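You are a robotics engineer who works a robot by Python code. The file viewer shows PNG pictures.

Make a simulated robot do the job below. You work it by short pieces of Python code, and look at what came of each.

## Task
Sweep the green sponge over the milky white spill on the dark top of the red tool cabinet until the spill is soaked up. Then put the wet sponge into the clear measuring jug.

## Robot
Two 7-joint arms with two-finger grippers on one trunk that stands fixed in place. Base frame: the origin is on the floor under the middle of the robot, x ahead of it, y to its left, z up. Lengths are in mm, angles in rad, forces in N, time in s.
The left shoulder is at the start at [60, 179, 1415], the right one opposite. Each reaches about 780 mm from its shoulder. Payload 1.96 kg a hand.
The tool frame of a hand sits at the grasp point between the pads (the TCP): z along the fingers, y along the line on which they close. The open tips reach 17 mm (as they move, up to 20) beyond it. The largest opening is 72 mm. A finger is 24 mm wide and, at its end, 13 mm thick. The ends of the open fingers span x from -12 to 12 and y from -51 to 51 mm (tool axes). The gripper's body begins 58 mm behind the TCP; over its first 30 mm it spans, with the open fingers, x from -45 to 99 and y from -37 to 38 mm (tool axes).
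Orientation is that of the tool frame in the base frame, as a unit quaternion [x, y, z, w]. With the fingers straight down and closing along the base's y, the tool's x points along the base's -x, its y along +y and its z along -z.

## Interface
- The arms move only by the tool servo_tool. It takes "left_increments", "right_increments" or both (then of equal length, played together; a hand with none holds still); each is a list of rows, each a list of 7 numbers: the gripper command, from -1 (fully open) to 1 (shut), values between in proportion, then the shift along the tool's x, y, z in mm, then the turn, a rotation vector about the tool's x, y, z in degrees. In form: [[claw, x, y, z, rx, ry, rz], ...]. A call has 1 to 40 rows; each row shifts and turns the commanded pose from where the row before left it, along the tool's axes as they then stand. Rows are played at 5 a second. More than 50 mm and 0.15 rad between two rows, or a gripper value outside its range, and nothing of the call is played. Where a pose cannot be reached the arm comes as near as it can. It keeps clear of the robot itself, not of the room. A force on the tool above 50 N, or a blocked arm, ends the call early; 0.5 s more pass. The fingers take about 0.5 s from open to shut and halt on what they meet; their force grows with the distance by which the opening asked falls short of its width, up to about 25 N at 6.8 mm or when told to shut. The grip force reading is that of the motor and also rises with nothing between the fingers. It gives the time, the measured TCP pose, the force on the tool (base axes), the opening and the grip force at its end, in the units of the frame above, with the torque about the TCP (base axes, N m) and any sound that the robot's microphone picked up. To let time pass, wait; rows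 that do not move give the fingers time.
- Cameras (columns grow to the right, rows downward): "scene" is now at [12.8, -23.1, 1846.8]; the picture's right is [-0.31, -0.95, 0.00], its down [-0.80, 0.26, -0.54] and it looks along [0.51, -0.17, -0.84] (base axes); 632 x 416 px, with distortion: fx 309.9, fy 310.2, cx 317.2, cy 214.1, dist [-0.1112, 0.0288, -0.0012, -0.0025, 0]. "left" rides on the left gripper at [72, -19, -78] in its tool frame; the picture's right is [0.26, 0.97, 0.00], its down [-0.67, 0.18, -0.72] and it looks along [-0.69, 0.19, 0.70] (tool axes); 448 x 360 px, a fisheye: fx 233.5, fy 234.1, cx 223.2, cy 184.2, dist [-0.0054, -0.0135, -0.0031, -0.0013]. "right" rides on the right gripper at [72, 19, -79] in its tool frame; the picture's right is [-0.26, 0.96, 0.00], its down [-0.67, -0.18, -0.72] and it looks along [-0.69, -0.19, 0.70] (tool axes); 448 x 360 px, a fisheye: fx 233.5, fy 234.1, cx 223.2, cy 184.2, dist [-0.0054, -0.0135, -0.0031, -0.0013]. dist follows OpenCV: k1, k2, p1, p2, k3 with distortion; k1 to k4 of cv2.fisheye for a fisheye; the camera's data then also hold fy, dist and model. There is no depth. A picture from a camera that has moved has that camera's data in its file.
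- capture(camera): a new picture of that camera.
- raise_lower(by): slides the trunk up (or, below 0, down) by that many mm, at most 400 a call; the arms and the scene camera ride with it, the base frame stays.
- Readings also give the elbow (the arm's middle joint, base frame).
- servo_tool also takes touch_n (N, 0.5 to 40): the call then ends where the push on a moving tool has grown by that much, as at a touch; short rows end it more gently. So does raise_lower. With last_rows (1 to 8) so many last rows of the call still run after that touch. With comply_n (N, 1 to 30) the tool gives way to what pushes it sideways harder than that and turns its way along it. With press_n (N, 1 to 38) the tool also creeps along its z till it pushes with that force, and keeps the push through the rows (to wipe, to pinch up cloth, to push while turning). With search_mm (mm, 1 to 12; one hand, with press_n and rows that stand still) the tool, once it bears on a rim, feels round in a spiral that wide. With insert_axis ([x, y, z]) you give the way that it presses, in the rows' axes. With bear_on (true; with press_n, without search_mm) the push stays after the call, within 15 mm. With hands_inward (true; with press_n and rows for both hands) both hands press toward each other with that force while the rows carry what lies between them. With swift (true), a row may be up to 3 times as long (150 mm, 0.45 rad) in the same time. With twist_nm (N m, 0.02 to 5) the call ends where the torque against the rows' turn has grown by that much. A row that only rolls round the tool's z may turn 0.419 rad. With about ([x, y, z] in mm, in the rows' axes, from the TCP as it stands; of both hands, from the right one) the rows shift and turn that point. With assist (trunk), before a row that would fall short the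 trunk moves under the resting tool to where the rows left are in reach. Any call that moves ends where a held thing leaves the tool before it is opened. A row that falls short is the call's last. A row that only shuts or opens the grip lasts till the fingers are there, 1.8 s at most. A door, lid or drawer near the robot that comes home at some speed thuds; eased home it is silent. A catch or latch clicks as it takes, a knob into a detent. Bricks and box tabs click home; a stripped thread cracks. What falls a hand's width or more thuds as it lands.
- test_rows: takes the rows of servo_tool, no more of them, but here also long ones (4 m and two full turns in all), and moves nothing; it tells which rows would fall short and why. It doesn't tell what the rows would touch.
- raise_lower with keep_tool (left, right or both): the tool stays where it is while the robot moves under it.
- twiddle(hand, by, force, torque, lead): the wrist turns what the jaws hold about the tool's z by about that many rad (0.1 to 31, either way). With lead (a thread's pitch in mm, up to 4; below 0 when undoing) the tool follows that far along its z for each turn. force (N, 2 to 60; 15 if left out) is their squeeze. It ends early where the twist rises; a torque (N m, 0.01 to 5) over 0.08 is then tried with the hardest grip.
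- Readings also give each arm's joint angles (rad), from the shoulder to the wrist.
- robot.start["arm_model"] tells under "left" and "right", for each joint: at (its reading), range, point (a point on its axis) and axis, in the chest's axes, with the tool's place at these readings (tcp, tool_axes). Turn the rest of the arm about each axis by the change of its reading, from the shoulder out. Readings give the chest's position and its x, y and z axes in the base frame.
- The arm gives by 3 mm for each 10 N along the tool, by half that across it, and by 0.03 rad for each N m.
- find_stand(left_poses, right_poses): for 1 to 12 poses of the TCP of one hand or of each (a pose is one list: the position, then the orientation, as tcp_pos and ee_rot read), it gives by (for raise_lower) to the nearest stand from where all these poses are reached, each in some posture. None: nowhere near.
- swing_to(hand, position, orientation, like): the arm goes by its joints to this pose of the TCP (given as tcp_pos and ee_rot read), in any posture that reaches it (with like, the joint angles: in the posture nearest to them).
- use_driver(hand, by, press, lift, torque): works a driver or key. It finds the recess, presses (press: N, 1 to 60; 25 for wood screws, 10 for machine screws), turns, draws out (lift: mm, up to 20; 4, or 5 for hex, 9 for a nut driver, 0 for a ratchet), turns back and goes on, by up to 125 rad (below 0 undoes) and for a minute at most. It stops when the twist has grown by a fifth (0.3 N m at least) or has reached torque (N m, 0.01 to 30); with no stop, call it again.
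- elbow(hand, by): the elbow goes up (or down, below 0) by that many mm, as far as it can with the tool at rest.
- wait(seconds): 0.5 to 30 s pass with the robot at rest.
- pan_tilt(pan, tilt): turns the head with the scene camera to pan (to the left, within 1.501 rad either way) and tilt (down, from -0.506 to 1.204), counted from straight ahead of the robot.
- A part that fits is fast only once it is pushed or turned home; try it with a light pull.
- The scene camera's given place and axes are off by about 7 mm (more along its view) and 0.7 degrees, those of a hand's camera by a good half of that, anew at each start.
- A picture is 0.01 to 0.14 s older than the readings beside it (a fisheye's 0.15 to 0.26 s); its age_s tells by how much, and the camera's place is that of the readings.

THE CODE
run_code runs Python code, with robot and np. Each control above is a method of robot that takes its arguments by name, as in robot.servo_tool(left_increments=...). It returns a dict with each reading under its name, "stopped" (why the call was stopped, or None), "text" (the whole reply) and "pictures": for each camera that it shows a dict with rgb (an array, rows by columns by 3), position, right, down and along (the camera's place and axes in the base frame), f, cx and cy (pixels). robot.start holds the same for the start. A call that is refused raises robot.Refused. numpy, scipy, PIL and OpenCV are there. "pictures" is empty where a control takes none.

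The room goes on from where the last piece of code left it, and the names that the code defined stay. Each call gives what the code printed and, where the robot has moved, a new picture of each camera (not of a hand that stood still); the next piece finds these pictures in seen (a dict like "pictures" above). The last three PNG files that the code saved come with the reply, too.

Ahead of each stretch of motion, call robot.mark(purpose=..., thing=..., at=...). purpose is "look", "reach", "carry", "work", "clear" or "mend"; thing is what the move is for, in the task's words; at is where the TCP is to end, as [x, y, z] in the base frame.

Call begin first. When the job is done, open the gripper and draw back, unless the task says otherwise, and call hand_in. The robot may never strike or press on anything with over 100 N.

Request:
begin()

```text
The code runs in /workdir/runs/start0.
time: 0.0
left_tcp_pos: [385.4, 239.7, 1504.9]
left_ee_rot: [0.001, 1.0, 0.0, 0.0]
left_wrist_force: [-0.7, 0.1, 0.3]
left_torque: [0.0, 0.05, 0.02]
left_gripper_width: 71.9
left_grasp_force: 0.2
left_joint angles: [-1.101, 0.841, -2.005, 1.733, -2.379, -1.773, 2.253]
left_elbow: [176.5, 18.9, 1604.5]
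right_tcp_pos: [370.4, -156.4, 1347.0]
right_ee_rot: [0.0, 1.0, 0.0, 0.001]
right_wrist_force: [-0.3, 0.2, -0.2]
right_torque: [0.03, 0.01, -0.01]
right_gripper_width: 71.9
right_grasp_force: 0.1
right_joint angles: [-0.016, -0.009, 0.052, 2.187, 0.0, 0.96, 0.07]
right_elbow: [92.0, -177.9, 1687.8]
trunk travel left (down, up): [-960.0, 30.0]
chest position: [1.0, -0.6, 1415.8]
chest axes: [[1.0, -0.0004, -0.0013], [0.0004, 1.0, 0.0002], [0.0013, -0.0002, 1.0]]
head pan, tilt: [-0.312, 1.002]
at 0 s; pictures: scene, right, left
```

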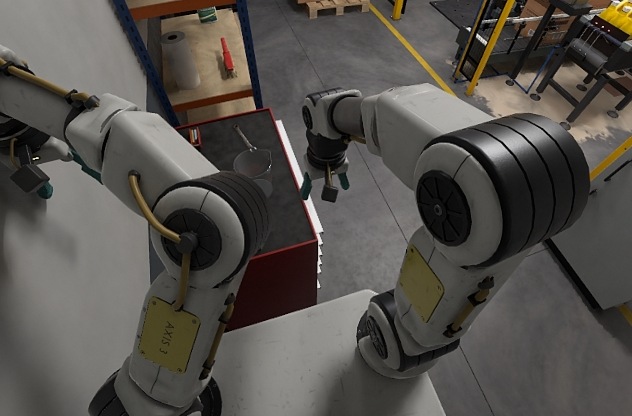

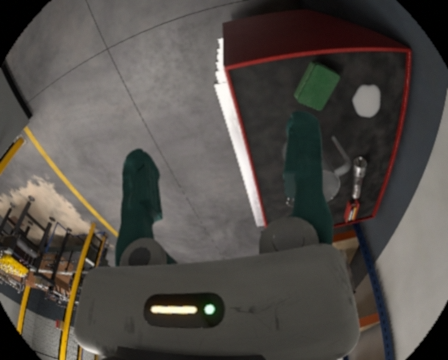

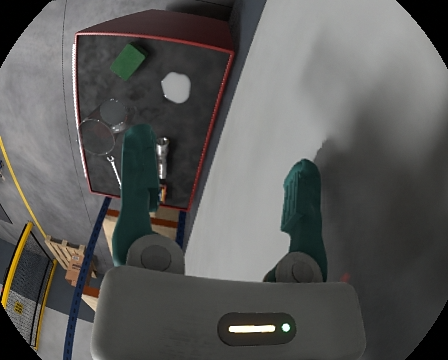

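```python
import cv2, pprint
from PIL import Image
S=robot.start
print(S.keys())
for k,p in S['pictures'].items():
    print(k,{a:b for a,b in p.items() if a!='rgb'})
    im=Image.fromarray(p['rgb']); im.resize((im.width*3,im.height*3),Image.LANCZOS).save(f's_{k}.png')
pprint.pprint(S['arm_model'])
```

```text
dict_keys(['stopped', 'text', 'time', 'left_tcp_pos', 'left_ee_rot', 'left_wrist_force', 'left_torque', 'left_gripper_width', 'left_grasp_force', 'left_joint angles', 'left_elbow', 'right_tcp_pos', 'right_ee_rot', 'right_wrist_force', 'right_torque', 'right_gripper_width', 'right_grasp_force', 'right_joint angles', 'right_elbow', 'trunk travel left (down, up)', 'chest position', 'chest axes', 'head pan, tilt', 'pictures', 'arm_model'])
scene {'position': array([  12.8,  -23.1, 1846.8]), 'right': array([-3.082e-01, -9.513e-01,  2.000e-04]), 'down': array([-0.802 ,  0.2597, -0.5379]), 'along': array([ 0.5116, -0.1659, -0.843 ]), 'f': 309.9, 'cx': 317.2, 'cy': 214.1, 'fy': 310.2, 'dist': array([-0.1112,  0.0288, -0.0012, -0.0025,  0.    ]), 'model': 'radial', 'age_s': 0.041}
right {'position': array([ 298.2, -139.6, 1423.9]), 'right': array([2.645e-01, 9.644e-01, 9.000e-04]), 'down': array([ 0.6722, -0.1851,  0.7168]), 'along': array([ 0.6915, -0.189 , -0.6973]), 'f': 233.5, 'cx': 223.2, 'cy': 184.2, 'fy': 234.1, 'dist': array([-0.0054, -0.0135, -0.0031, -0.0013]), 'model': 'fisheye', 'age_s': 0.219}
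left {'position': array([ 314.4,  221.4, 1583.4]), 'right': array([-2.601e-01,  9.656e-01,  3.000e-04]), 'down': array([0.6726, 0.181 , 0.7175]), 'along': array([ 0.6928,  0.1868, -0.6965]), 'f': 233.5, 'cx': 223.2, 'cy': 184.2, 'fy': 234.1, 'dist': array([-0.0054, -0.0135, -0.0031, -0.0013]), 'model': 'fisheye', 'age_s': 0.224}
{'left': {'at': [-1.102,
                 0.8416,
                 -2.00503,
                 1.73241,
                 -2.37836,
                 -1.77378,
                 2.25392],
          'axis': [[-0.0013, 0.0002, 1.0],
                   [0.8921, 0.4518, 0.0011],
                   [-0.336, 0.6651, -0.6669],
                   [-0.6493, 0.3493, 0.6756],
                   [-0.6193, -0.7584, -0.2032],
                   [0.7743, -0.6328, 0.0018],
                   [-0.0024, -0.0001, 1.0]],
          'point': [[58.3, 178.8, -99.6],
                    [58.1, 178.8, 0.4],
                    [85.3, 125.0, 54.4],
                    [172.4, 22.1, 191.3],
                    [249.7, 79.1, 236.2],
                    [381.5, 240.5, 279.4],
                    [381.7, 240.5, 209.4]],
          'range': [[-2.25147, 2.25147],
                    [-0.31416, 2.70526],
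                    [-2.56563, 2.56563],
                    [0.03491, 2.56563],
                    [-2.86234, 2.86234],
                    [-2.00713, 0.95993],
                    [-3.00197, 3.00197]],
          'slides': [False, False, False, False, False, False, False],
          'tcp': [382.0, 240.5, 91.4],
          'tool_axes': [[-1.0, 0.0021, -0.0024],
                        [0.0021, 1.0, 0.0001],
                        [0.0024, 0.0001, -1.0]]},
 'right': {'at': [-0.01658,
                  -0.00873,
                  0.05271,
                  2.1869,
                  0.00052,
                  0.95993,
                  0.06929],
           'axis': [[0.0013, -0.0002, -1.0],
                    [-0.0165, 0.9999, -0.0002],
                    [-0.0101, 0.0, 0.9999],
                    [-0.0691, 0.9976, -0.0007],
                    [0.8199, 0.0564, -0.5697],
                    [-0.0688, 0.9976, -0.0004],
                    [0.0048, 0.0, -1.0]],
           'point': [[58.3, -178.3, -99.5],
                     [58.1, -178.3, 0.5],
                     [57.3, -178.3, 81.5],
                     [89.9, -175.9, 270.8],
                     [191.7, -168.8, 242.1],
                     [366.2, -156.8, 120.8],
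                     [366.6, -156.9, 50.8]],
           'range': [[-2.25147, 2.25147],
                     [-0.31416, 2.70526],
                     [-2.56563, 2.56563],
                     [0.03491, 2.56563],
                     [-2.86234, 2.86234],
                     [-2.00713, 0.95993],
                     [-3.00197, 3.00197]],
           'slides': [False, False, False, False, False, False, False],
           'tcp': [367.1, -156.9, -67.2],
           'tool_axes': [[-1.0, 0.0004, -0.0048],
                         [0.0004, 1.0, 0.0],
                         [0.0048, 0.0, -1.0]]}}
at 0 s; pictures: s_scene.png, s_right.png, s_left.png
```

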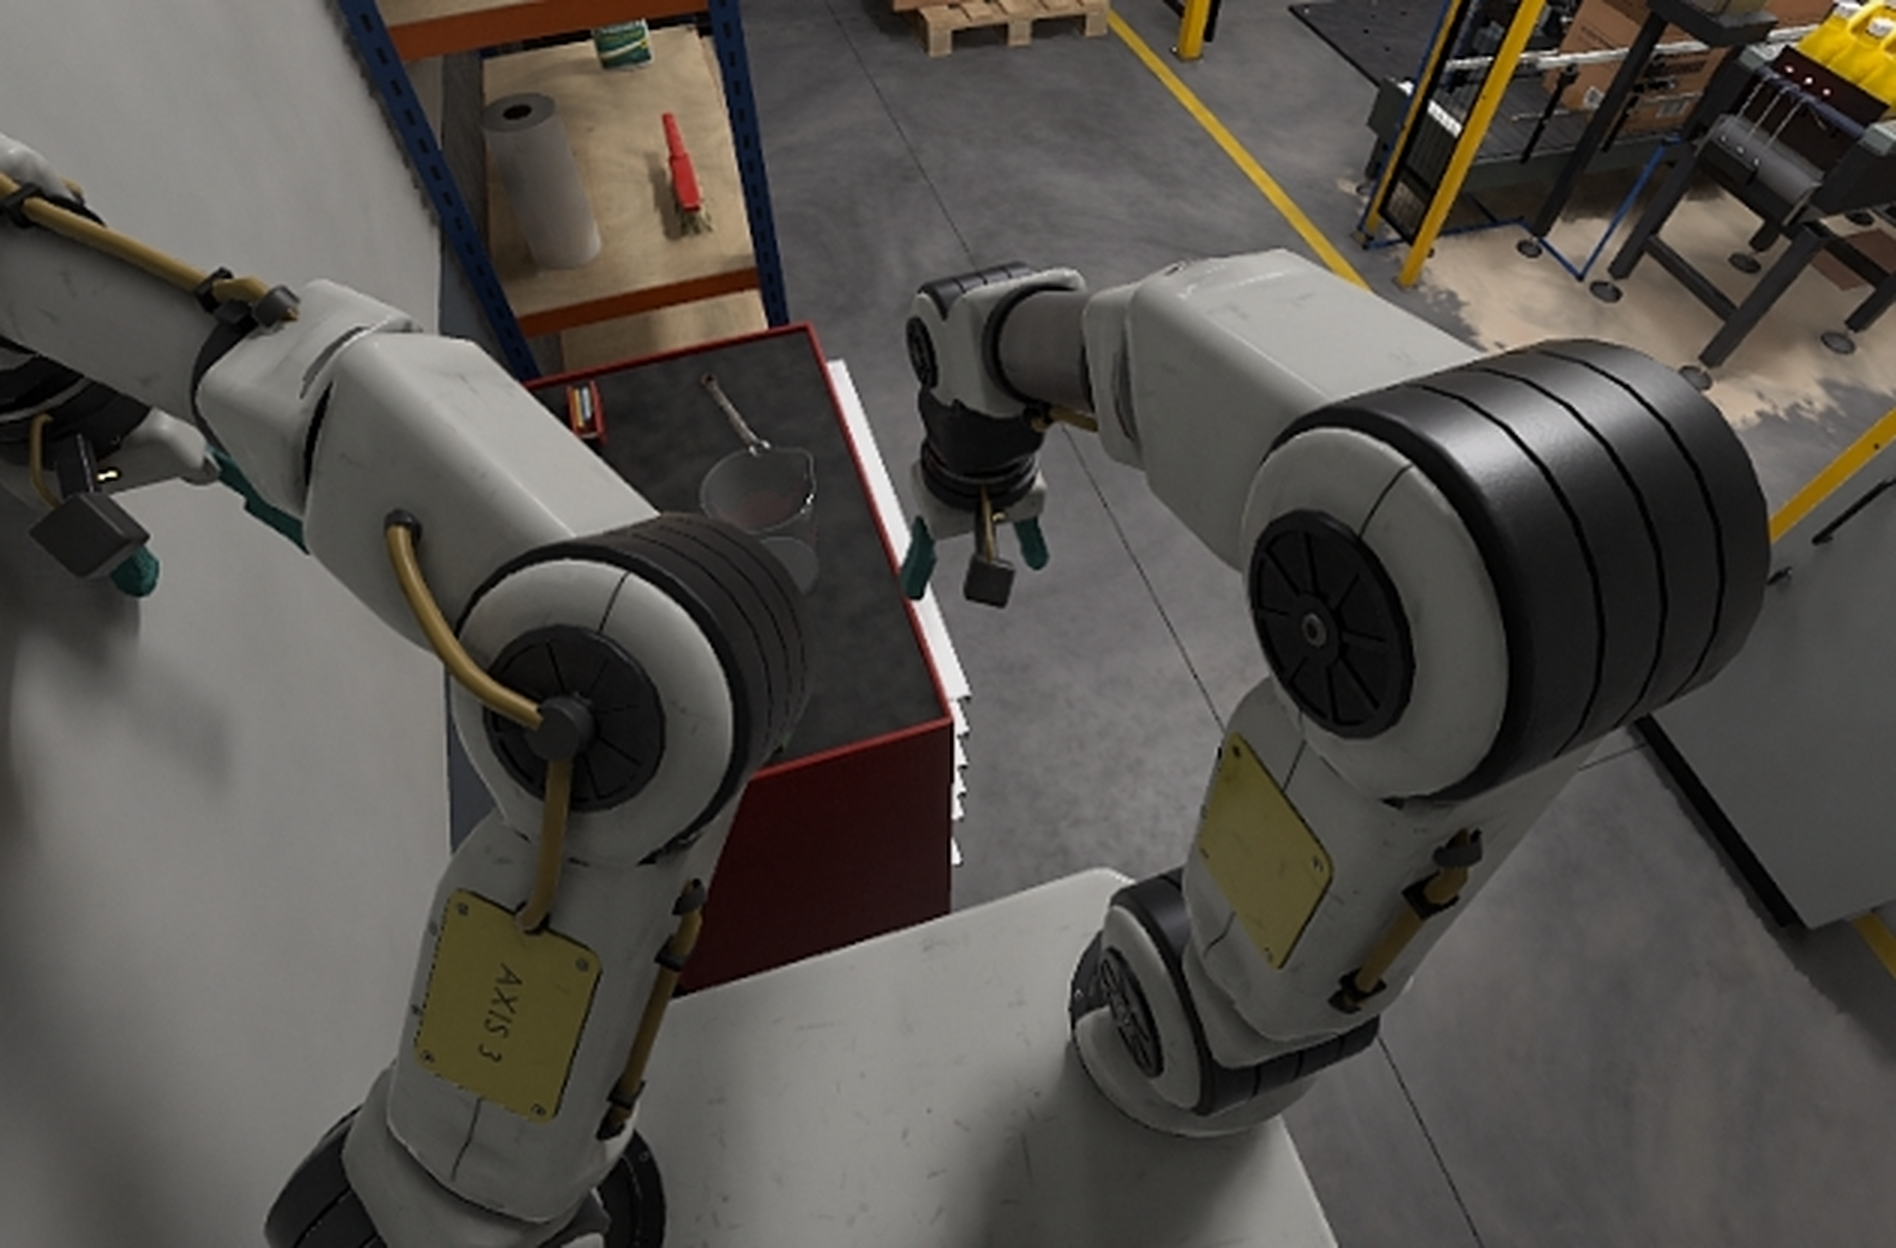

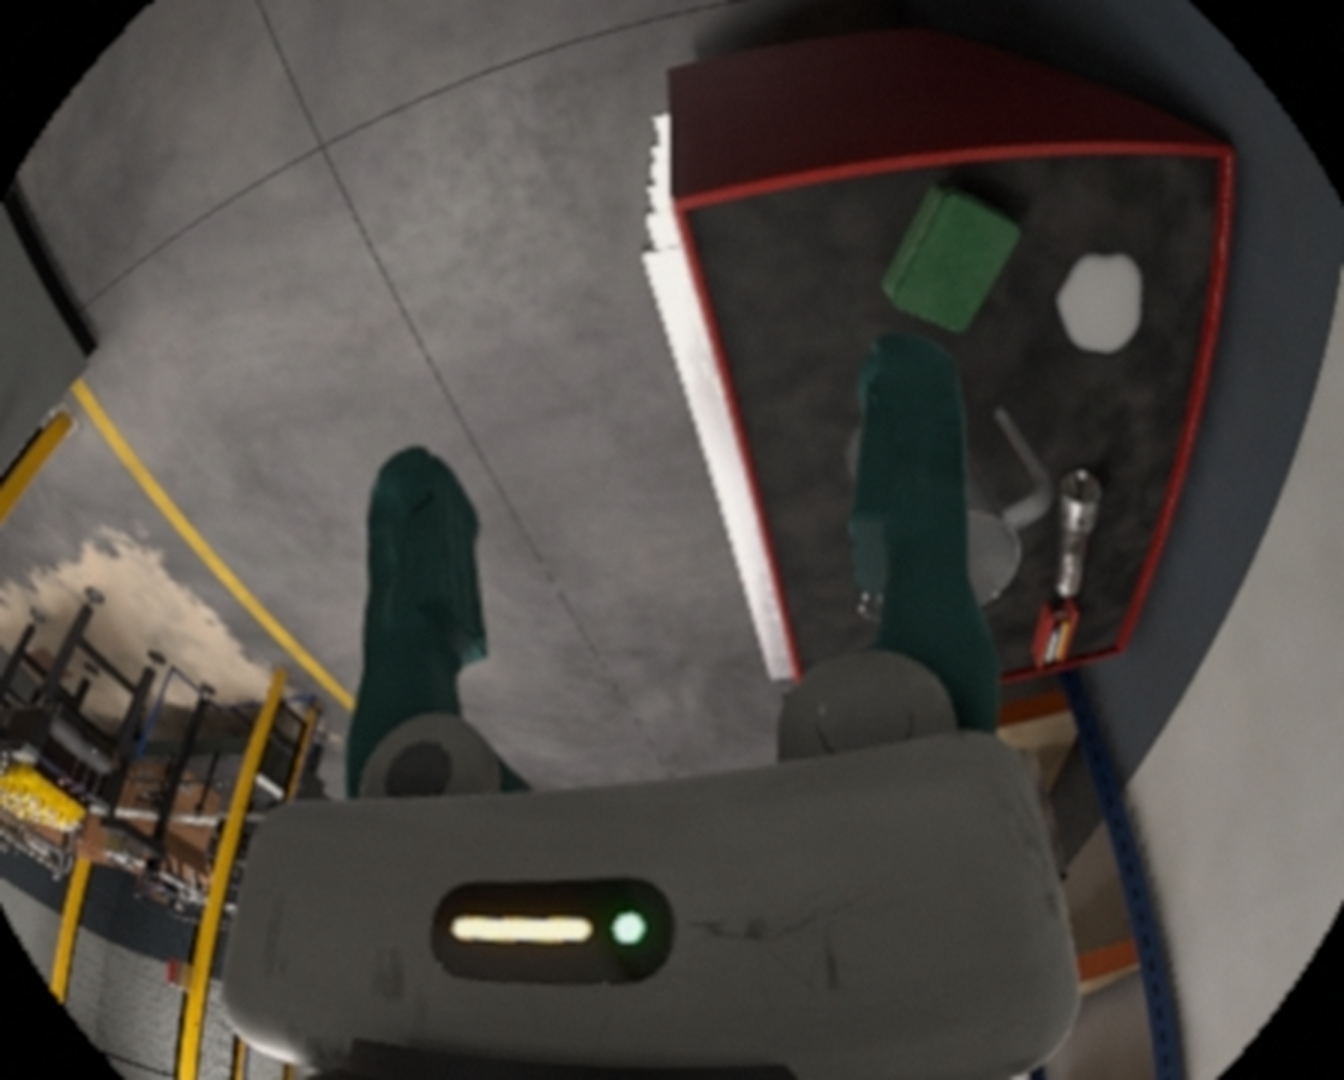

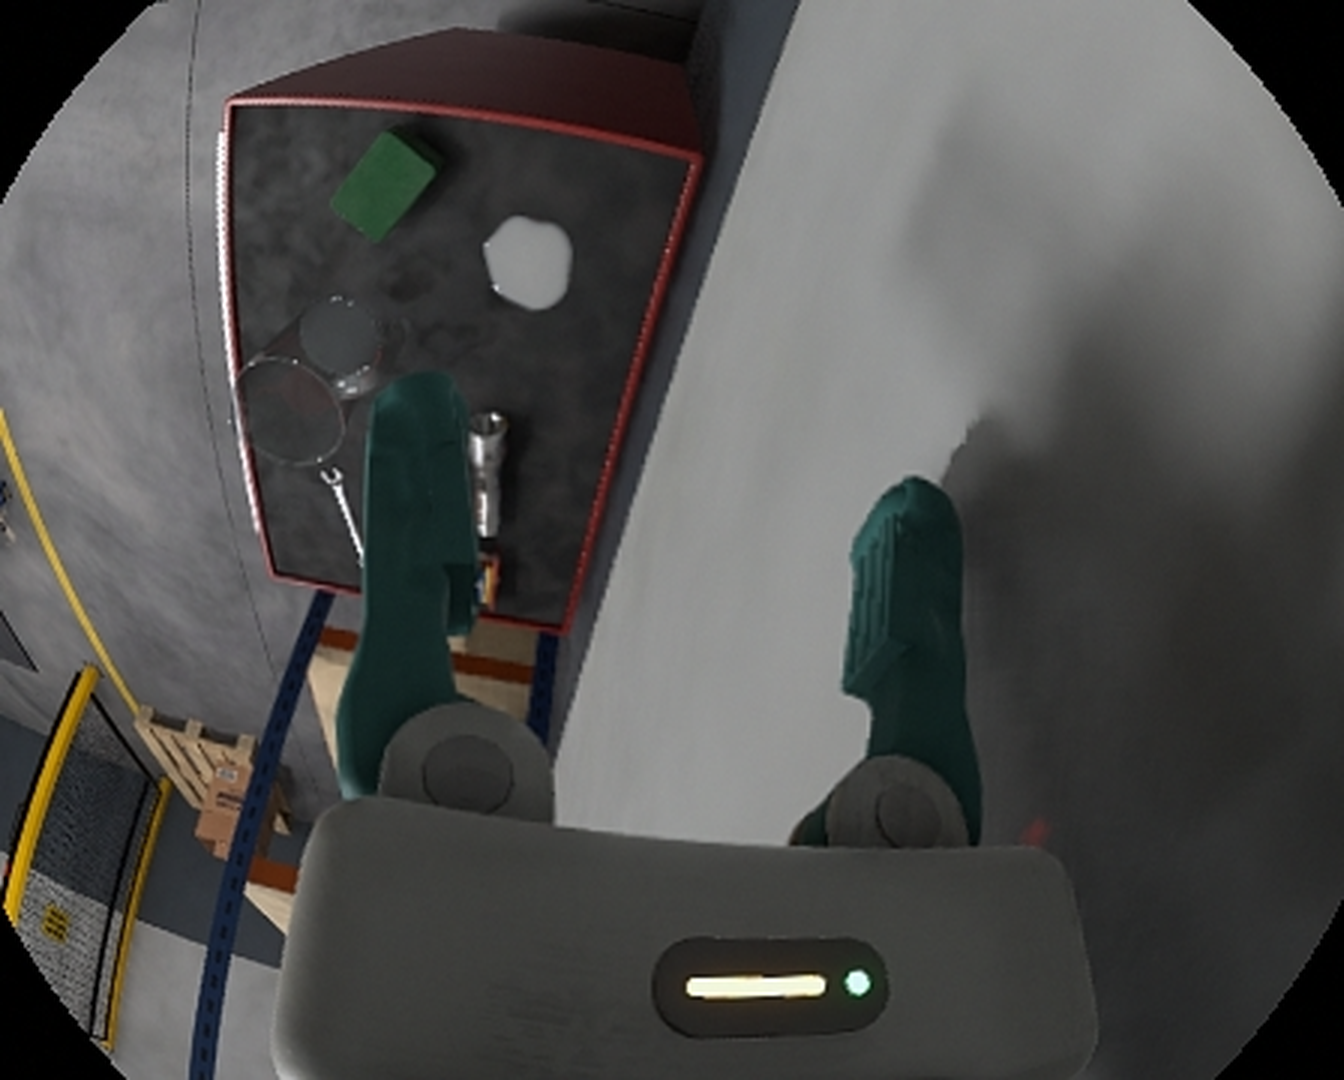

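```python
from scipy.spatial.transform import Rotation as R, Slerp
np.set_printoptions(precision=1,suppress=True)
def KD(p): return np.array([[p['f'],0,p['cx']],[0,p.get('fy',p['f']),p['cy']],[0,0,1.]]), np.array(p['dist'],float)
def axes(p): return np.array([p['right'],p['down'],p['along']],float)
def ray(p,uv):
    K,D=KD(p); a=np.array(uv,float).reshape(-1,1,2)
    n=cv2.fisheye.undistortPoints(a,K,D) if p['model']=='fisheye' else cv2.undistortPointsIter(a,K,D,None,None,(3,100,1e-9))
    n=n.reshape(-1,2); d=np.c_[n,np.ones(len(n))]@axes(p); d/=np.linalg.norm(d,axis=1)[:,None]
    return d if len(d)>1 else d[0]
def proj(p,X):
    X=np.array(X,float).reshape(-1,3); c=(X-p['position'])@axes(p).T; K,D=KD(p)
    if p['model']=='fisheye':
        r=np.hypot(c[:,0],c[:,1]); th=np.arctan2(r,c[:,2]); td=th*(1+D[0]*th**2+D[1]*th**4+D[2]*th**6+D[3]*th**8)
        s=td/np.maximum(r,1e-9); return np.c_[K[0,0]*c[:,0]*s+K[0,2],K[1,1]*c[:,1]*s+K[1,2]]
    x=c[:,0]/c[:,2]; y=c[:,1]/c[:,2]; r2=x*x+y*y; k=1+D[0]*r2+D[1]*r2**2+D[4]*r2**3
    return np.c_[K[0,0]*(x*k+2*D[2]*x*y+D[3]*(r2+2*x*x))+K[0,2],K[1,1]*(y*k+D[2]*(r2+2*y*y)+2*D[3]*x*y)+K[1,2]]
def tri(*obs):
    A=np.zeros((3,3));b=np.zeros(3);L=[]
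    for p,uv in obs:
        d=ray(p,uv);M=np.eye(3)-np.outer(d,d);A+=M;b+=M@p['position'];L.append((M,p['position']))
    X=np.linalg.solve(A,b); return X,[round(float(np.linalg.norm(M@(X-o))),1) for M,o in L]
def onz(p,uv,z):
    d=np.atleast_2d(ray(p,uv)); t=(z-p['position'][2])/d[:,2]; r=p['position']+d*t[:,None]; return r if len(r)>1 else r[0]
def u3(x,y,s=3): return ((x+.5)/s-.5,(y+.5)/s-.5)
P0=S['pictures']; l,r,s=P0['left'],P0['right'],P0['scene']
print('near right',tri((l,u3(228,101)),(r,u3(680,205)),(s,u3(950,720))))
print('near left',tri((l,u3(701,157)),(r,u3(1230,151))))
print('far right',tri((l,u3(272,579)),(s,u3(809,325))))
print('far left',tri((l,u3(569,631)),(r,u3(1125,651))))
print('spill',tri((l,u3(529,262)),(r,u3(1101,302))))
for a,b in [((388,129),(950,189)),((437,170),(1021,230)),((378,243),(961,334)),((329,203),(893,301))]:
    print('sponge',tri((l,u3(*a)),(r,u3(*b))))
print('jug rim',tri((l,u3(290,411)),(s,u3(757,490))))
def crop(p,x0,y0,x1,y1,sc,name,gamma=0.7):
    a=(255*(p['rgb'][y0:y1,x0:x1]/255.)**gamma).astype(np.uint8)
    Image.fromarray(a).resize(((x1-x0)*sc,(y1-y0)*sc),Image.BICUBIC).save(name)
crop(l,65,25,215,175,8,'a.png');crop(r,265,50,415,220,8,'b.png');crop(s,200,110,320,260,8,'c.png')
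```

```text
near right (array([ 445.8, -166.2,  972.6]), [4.1, 10.9, 7.1])
near left (array([447.3, 287.1, 950.1]), [5.4, 5.4])
far right (array([1118.9, -164.8,  979.2]), [0.6, 0.6])
far left (array([1131.4,  289.9,  951.1]), [6.1, 6.1])
spill (array([590.7, 156.4, 939.8]), [6.4, 6.4])
sponge (array([465.5,  10.2, 973.6]), [6.8, 6.8])
sponge (array([500.3,  61.9, 976. ]), [5.4, 5.4])
sponge (array([581.7,  11.1, 973.1]), [5.6, 5.6])
sponge (array([543.5, -41.2, 976.3]), [6.4, 6.4])
jug rim (array([ 705.8,  -30. , 1105.7]), [3.5, 3.5])
at 0 s; pictures: a.png, b.png, c.png
```

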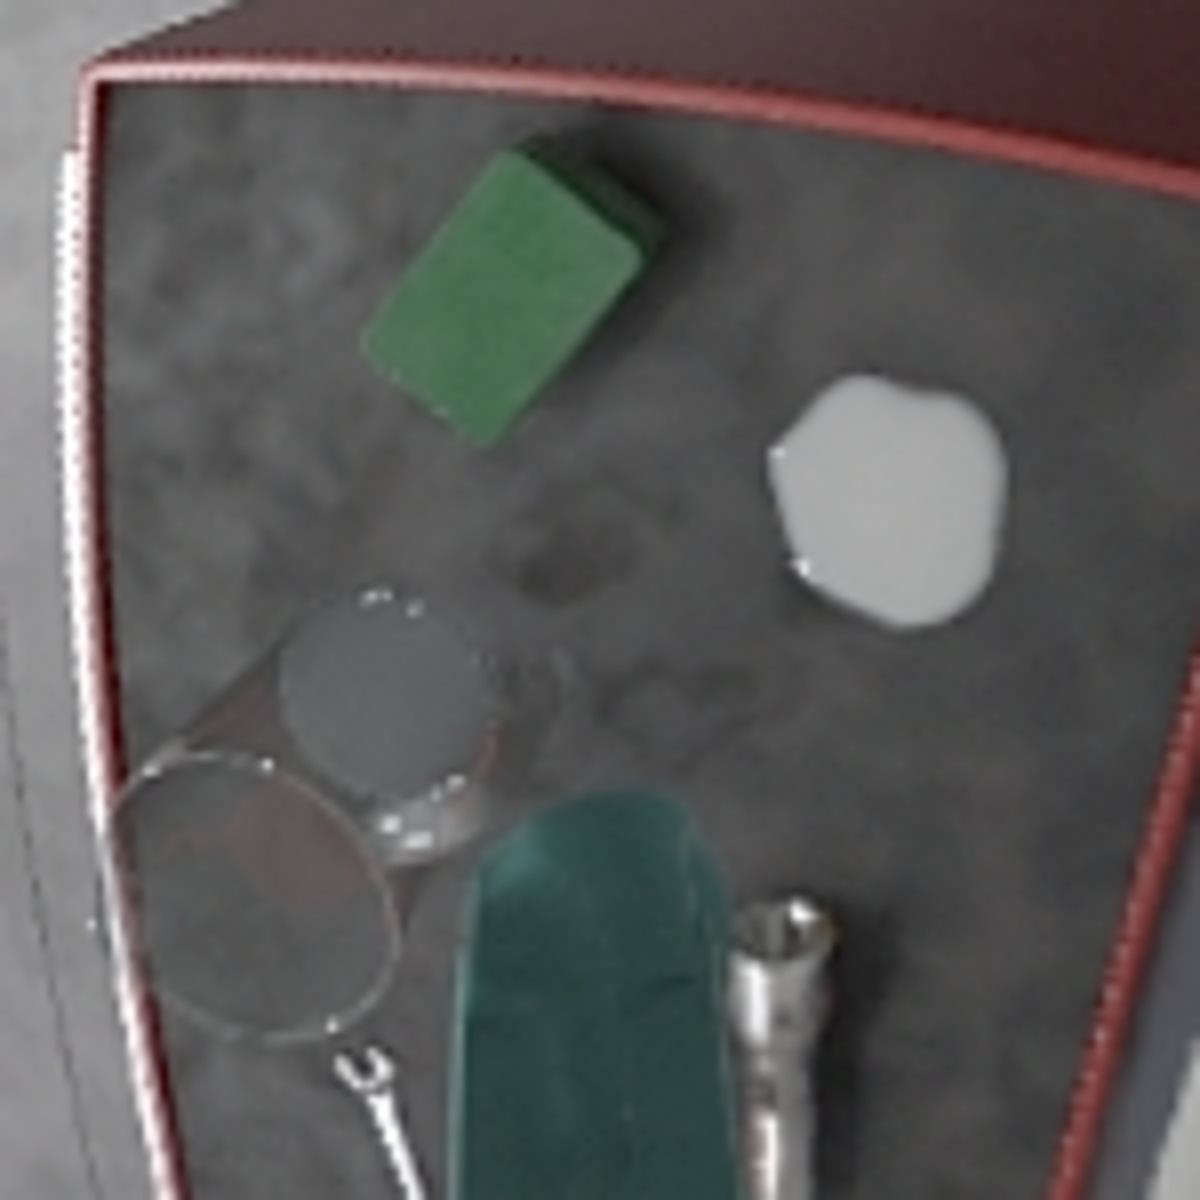

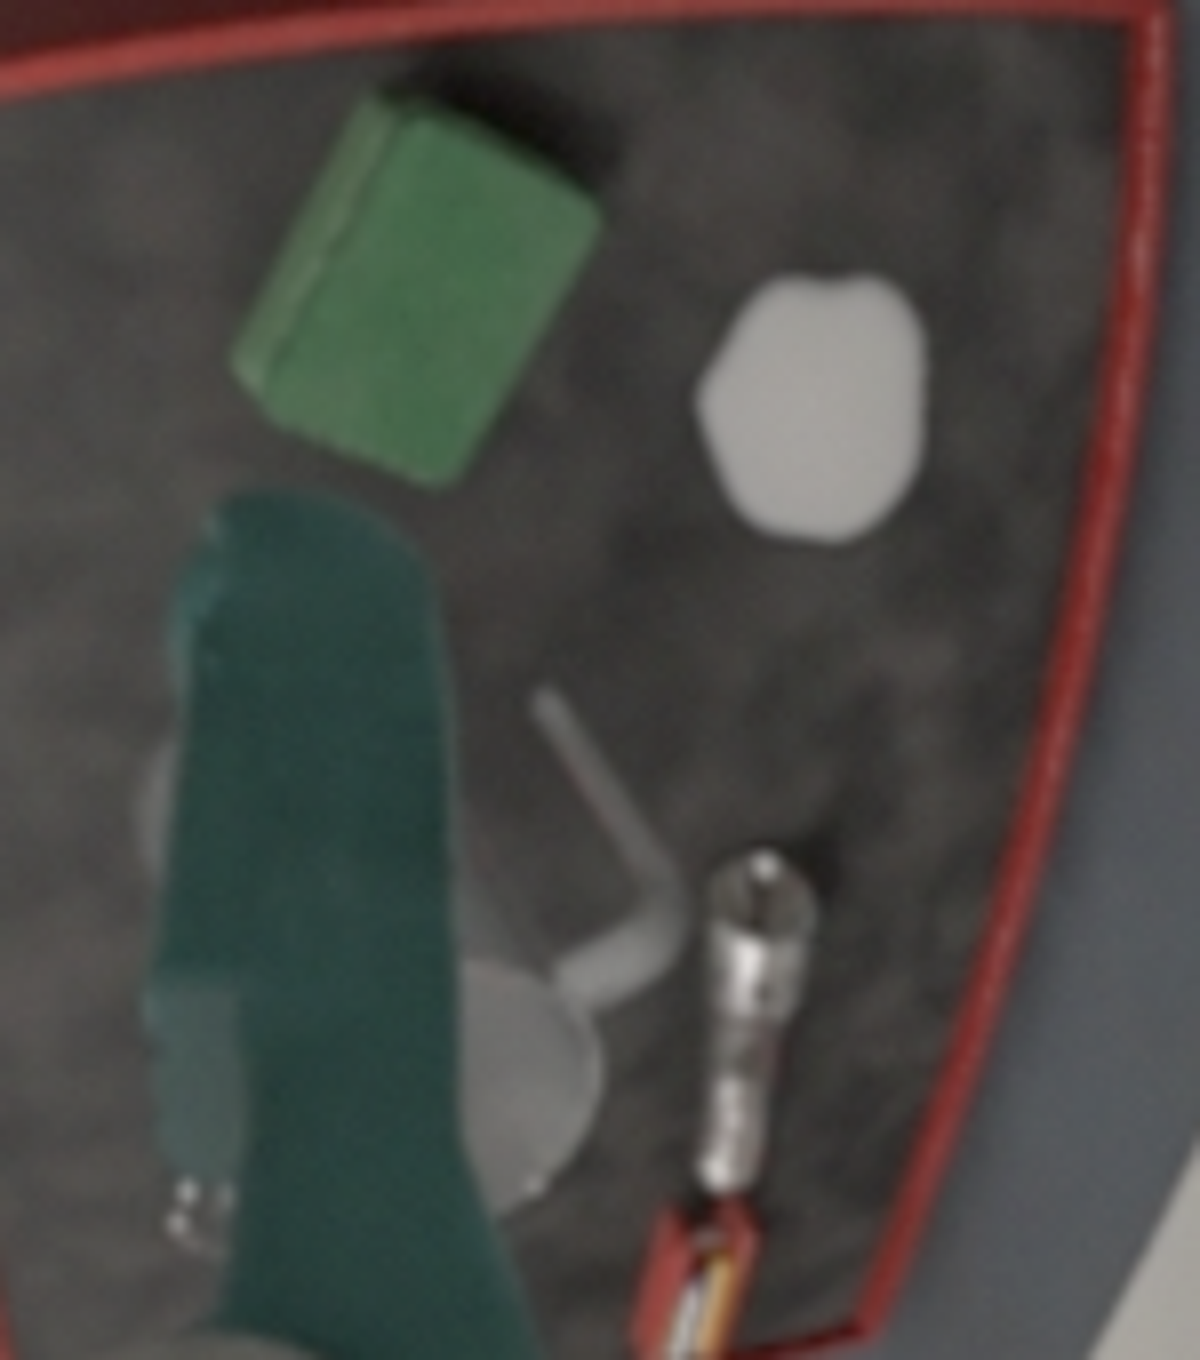

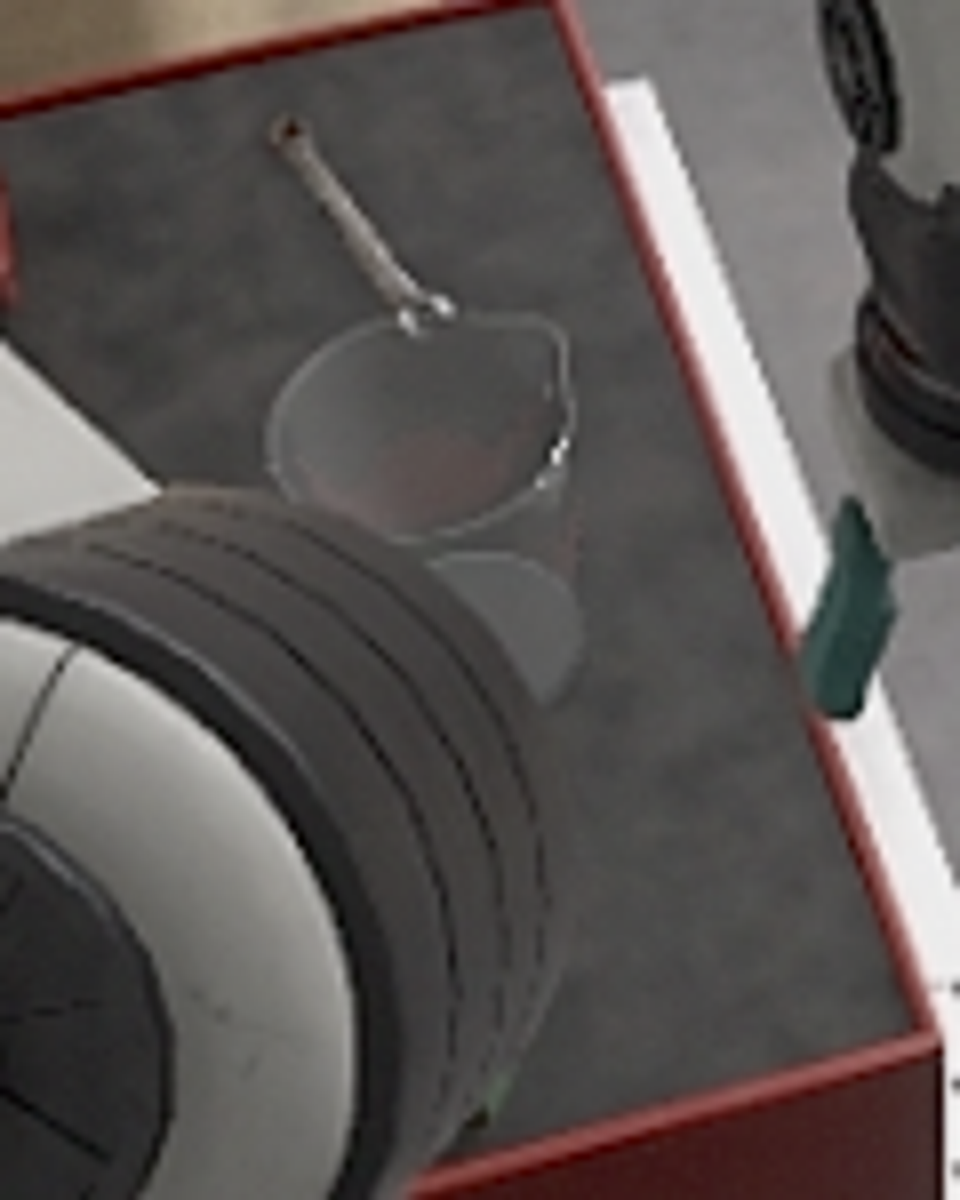

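```python
from scipy.optimize import least_squares
def cu(x,y,x0,y0,sc): return ((x+.5)/sc-.5+x0,(y+.5)/sc-.5+y0)
L=lambda x,y:cu(x,y,65,25,8); Rr=lambda x,y:cu(x,y,265,50,8); Sc=lambda x,y:cu(x,y,200,110,8)
def circ(P):
    A=np.c_[2*P[:,:2],np.ones(len(P))]; c=np.linalg.lstsq(A,(P[:,:2]**2).sum(1),rcond=None)[0]; rr=np.sqrt(c[2]+c[0]**2+c[1]**2); return c[:2],round(2*rr,1),np.linalg.norm(P[:,:2]-c[:2],axis=1)-rr
rimL=[L(*q) for q in [(150,770),(205,753),(267,765),(330,800),(380,860),(400,935),(380,990),(333,1025),(270,1040),(200,1022),(118,810)]]
rimS=[Sc(*q) for q in [(272,440),(290,390),(340,343),(400,320),(572,420),(560,455),(542,483),(480,525),(420,540),(285,485)]]
botL=[L(*q) for q in [(280,690),(300,630),(375,597),(450,620),(495,700),(457,780),(390,803),(310,765)]]
for z in (1090,1105,1120):
    print(z,circ(onz(l,rimL,z)),circ(onz(s,rimS,z)))
for z in (940,950,960): print(z,circ(onz(l,botL,z)))
sp=[L(*q) for q in [(510,143),(648,250),(483,452),(354,345)]]
for z in (975,985):
    Q=onz(l,sp,z);print(Q,np.linalg.norm(Q-np.roll(Q,1,0),axis=1))
sp=[Rr(*q) for q in [(415,103),(610,207),(447,497),(262,412)]]
for z in (975,985):
    Q=onz(r,sp,z);print(Q,np.linalg.norm(Q-np.roll(Q,1,0),axis=1))
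# averaged pictures
def avg(cam,n=6):
    ps=[robot.capture(camera=cam)['pictures'][cam] for i in range(n)]
    p=dict(ps[-1]); p['rgb']=np.mean([q['rgb'].astype(float) for q in ps],0); return p
def ortho(p,z,x0,x1,y0,y1,sc=3,name=None,gamma=0.7,grid=50):
    xs=np.arange(x1,x0,-1/sc); ys=np.arange(y1,y0,-1/sc)
    X,Y=np.meshgrid(xs,ys,indexing='ij'); uv=proj(p,np.c_[X.ravel(),Y.ravel(),np.full(X.size,z)]).reshape(*X.shape,2).astype(np.float32)
    a=cv2.remap(p['rgb'].astype(np.float32),uv[...,0],uv[...,1],cv2.INTER_CUBIC)
    a=(255*(np.clip(a,0,255)/255.)**gamma).astype(np.uint8)
    if name:
        b=a.copy()
        for x in range(int(np.ceil(x0/grid))*grid,int(x1)+1,grid):
            for y in range(int(np.ceil(y0/grid))*grid,int(y1)+1,grid):
                c=(int((y1-y)*sc),int((x1-x)*sc)); cv2.drawMarker(b,c,(255,255,0),cv2.MARKER_CROSS,7,1)
                cv2.putText(b,f'{x},{y}',(c[0]+3,c[1]-3),cv2.FONT_HERSHEY_SIMPLEX,0.35,(255,255,0),1)
        Image.fromarray(b).save(name)
    return a
ortho(l,945,420,900,-200,350,2,'a.png');ortho(r,945,420,900,-200,350,2,'b.png')
# wall foot
print(onz(l,[u3(700,10),u3(690,55)],0))
```

```text
1090 (array([718.1, -41. ]), np.float64(122.8), array([-0.2,  0.8,  0.3,  0.9,  0.9,  0.4, -1.5, -2.7,  0.6,  2.9, -2.6])) (array([726.6, -32.1]), np.float64(121.8), array([ 0.3, -0.3, -0.1,  0.1,  0.4, -0.5,  0. , -0.1,  0.2, -0.1]))
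1105 (array([705.8, -33. ]), np.float64(119.0), array([-0.2,  0.8,  0.3,  0.9,  0.9,  0.4, -1.5, -2.7,  0.6,  2.8, -2.5])) (array([712.5, -31.9]), np.float64(119.3), array([ 0.3, -0.3, -0.1,  0.1,  0.4, -0.5,  0. , -0.1,  0.2, -0.1]))
1120 (array([693.5, -25. ]), np.float64(115.3), array([-0.2,  0.8,  0.3,  0.8,  0.8,  0.4, -1.4, -2.6,  0.6,  2.7, -2.5])) (array([698.3, -31.8]), np.float64(116.9), array([ 0.3, -0.3, -0. ,  0.1,  0.4, -0.5,  0. , -0.1,  0.2, -0.1]))
940 (array([722.2, -44.7]), np.float64(99.8), array([-0.3, -1.3, -1. ,  2. ,  0.8, -2.8,  0.4,  2.1]))
950 (array([715.8, -40.6]), np.float64(98.2), array([-0.3, -1.3, -1. ,  1.9,  0.8, -2.8,  0.4,  2. ]))
960 (array([709.5, -36.4]), np.float64(96.7), array([-0.3, -1.3, -1. ,  1.9,  0.8, -2.8,  0.4,  2. ]))
[[471.6   7.  975. ]
 [504.6  60.7 975. ]
 [588.4   7.5 975. ]
 [552.  -45.9 975. ]] [96.2 63.  99.3 64.6]
[[469.   10.6 985. ]
 [501.5  63.4 985. ]
 [583.9  11.  985. ]
 [548.1 -41.5 985. ]] [94.6 62.  97.6 63.5]
[[457.3  10.3 975. ]
 [493.   64.4 975. ]
 [576.1  11.8 975. ]
 [539.6 -40.6 975. ]] [96.7 64.8 98.4 63.8]
[[453.8   6.9 985. ]
 [488.6  59.9 985. ]
 [569.9   8.4 985. ]
 [534.2 -42.8 985. ]] [94.6 63.4 96.3 62.4]
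[[327.  287.8   0. ]
 [434.4 296.2   0. ]]
at 0 s; pictures: a.png, b.png
```

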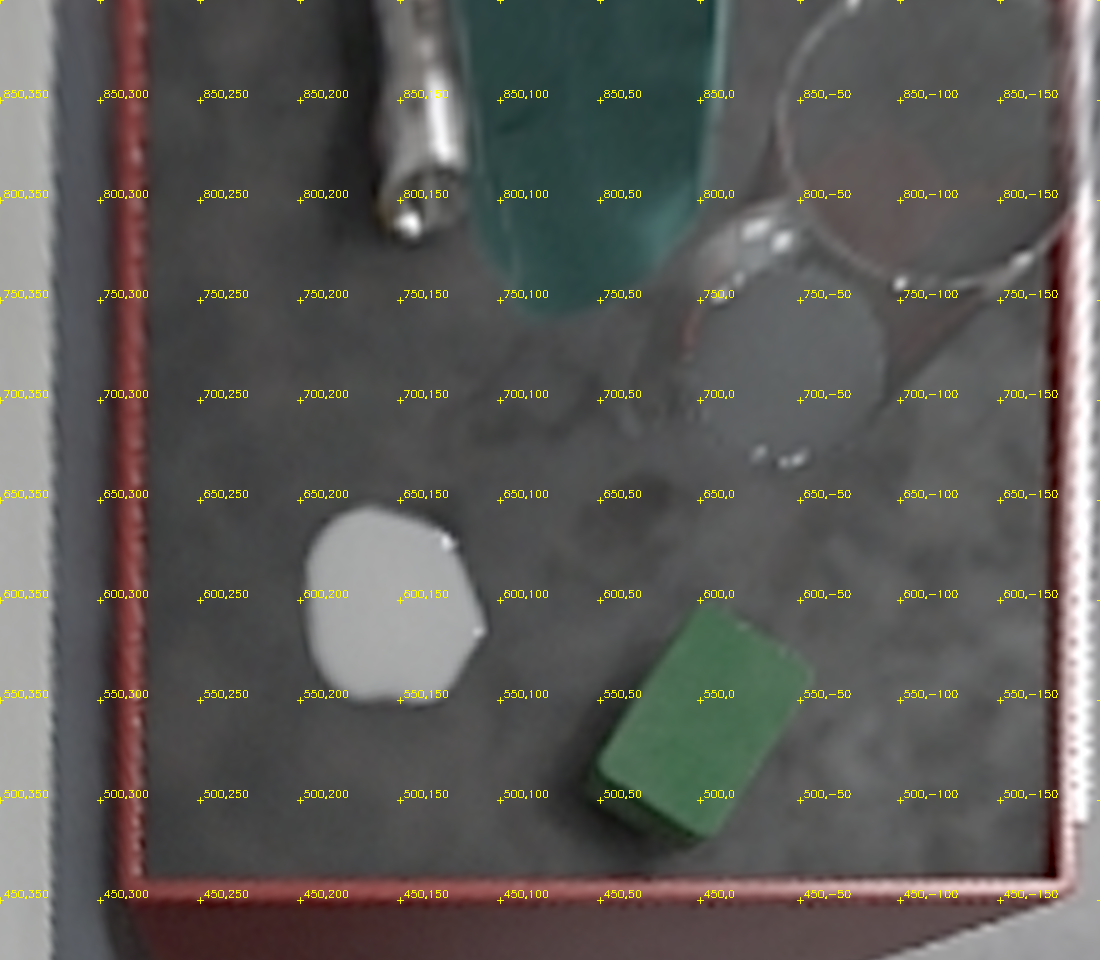

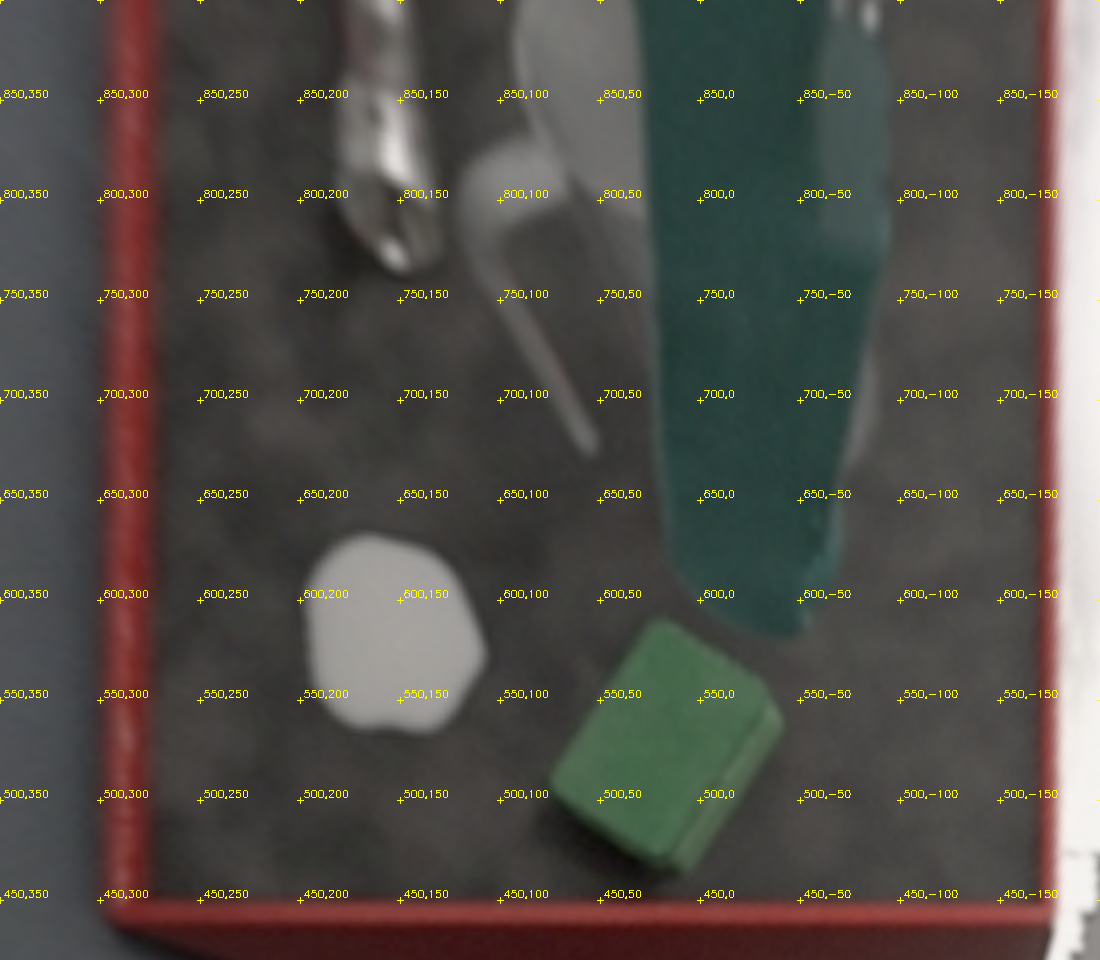

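```python
sa=avg('scene');la=avg('left');ra=avg('right')
crop(sa,280,80,380,215,9,'a.png');crop(sa,0,90,120,210,9,'b.png')
# wall: paint boundary line seen in left & right cameras (line along x)
def plane_yz(p,uvs):
    d=ray(p,uvs); return d[:,1]/d[:,2]
kl=plane_yz(l,[u3(798,5),u3(716,230),u3(640,470),u3(560,740)]); kr=plane_yz(r,[u3(1338,280),u3(1290,490),u3(1200,680),u3(1130,785)])
print(kl.round(3).tolist(),kr.round(3).tolist())
a,b=kl.mean(),kr.mean(); z=(r['position'][1]-l['position'][1]+a*l['position'][2]-b*r['position'][2])/(a-b); print('wall',l['position'][1]+a*(z-l['position'][2]),z)
def in_tool(p,pos,q):
    Rm=R.from_quat(q).as_matrix(); o=dict(p); o['position']=Rm.T@(p['position']-np.array(pos))
    for k in('right','down','along'): o[k]=Rm.T@p[k]
    return o
lt=in_tool(l,S['left_tcp_pos'],S['left_ee_rot']); rt=in_tool(r,S['right_tcp_pos'],S['right_ee_rot'])
print(lt['position'],rt['position'])
for n,a,b in [('led',(857,982),(628,928)),('ledbar l',(690,985),(455,928)),('hub -y',(467,773),(418,770)),('hub +y',(905,818),(865,720)),('tip -y',(425,372),(415,447)),('tip +y',(915,477),(900,336)),('body corner -y',(325,810),(262,815)),('body corner +y',(1055,858),(1020,750)),('pad end -y',(470,633),(485,657)),('pad end +y',(845,690),(858,590))]:
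    print(n,tri((lt,u3(*a)),(rt,u3(*b))))
```

```text
[-0.162, -0.156, -0.157, -0.158] [-1.297, -1.333, -1.327, -1.294]
wall 299.5049507333101 1089.3884966013914
[ 71.  -18.4 -78.5] [ 72.   16.8 -77. ]
led (array([ 33.4,   3.6, -69.8]), [2.6, 2.6])
ledbar l (array([ 34.5,  -7.1, -70.1]), [2.5, 2.5])
hub -y (array([ 23.1, -20.5, -53. ]), [3.3, 3.3])
hub +y (array([ 20.4,  18.8, -51.9]), [3.2, 3.2])
tip -y (array([ 20.3, -37.7,   3.2]), [3.8, 3.8])
tip +y (array([21.3, 34.6,  1.7]), [3.3, 3.3])
body corner -y (array([ 33.7, -27.7, -62.3]), [3.0, 3.0])
body corner +y (array([ 28. ,  28.6, -60.1]), [2.6, 2.6])
pad end -y (array([ 10.3, -23.6, -30.7]), [3.3, 3.3])
pad end +y (array([ 10.2,  21.2, -30.2]), [3.4, 3.4])
at 0 s; pictures: a.png, b.png
```

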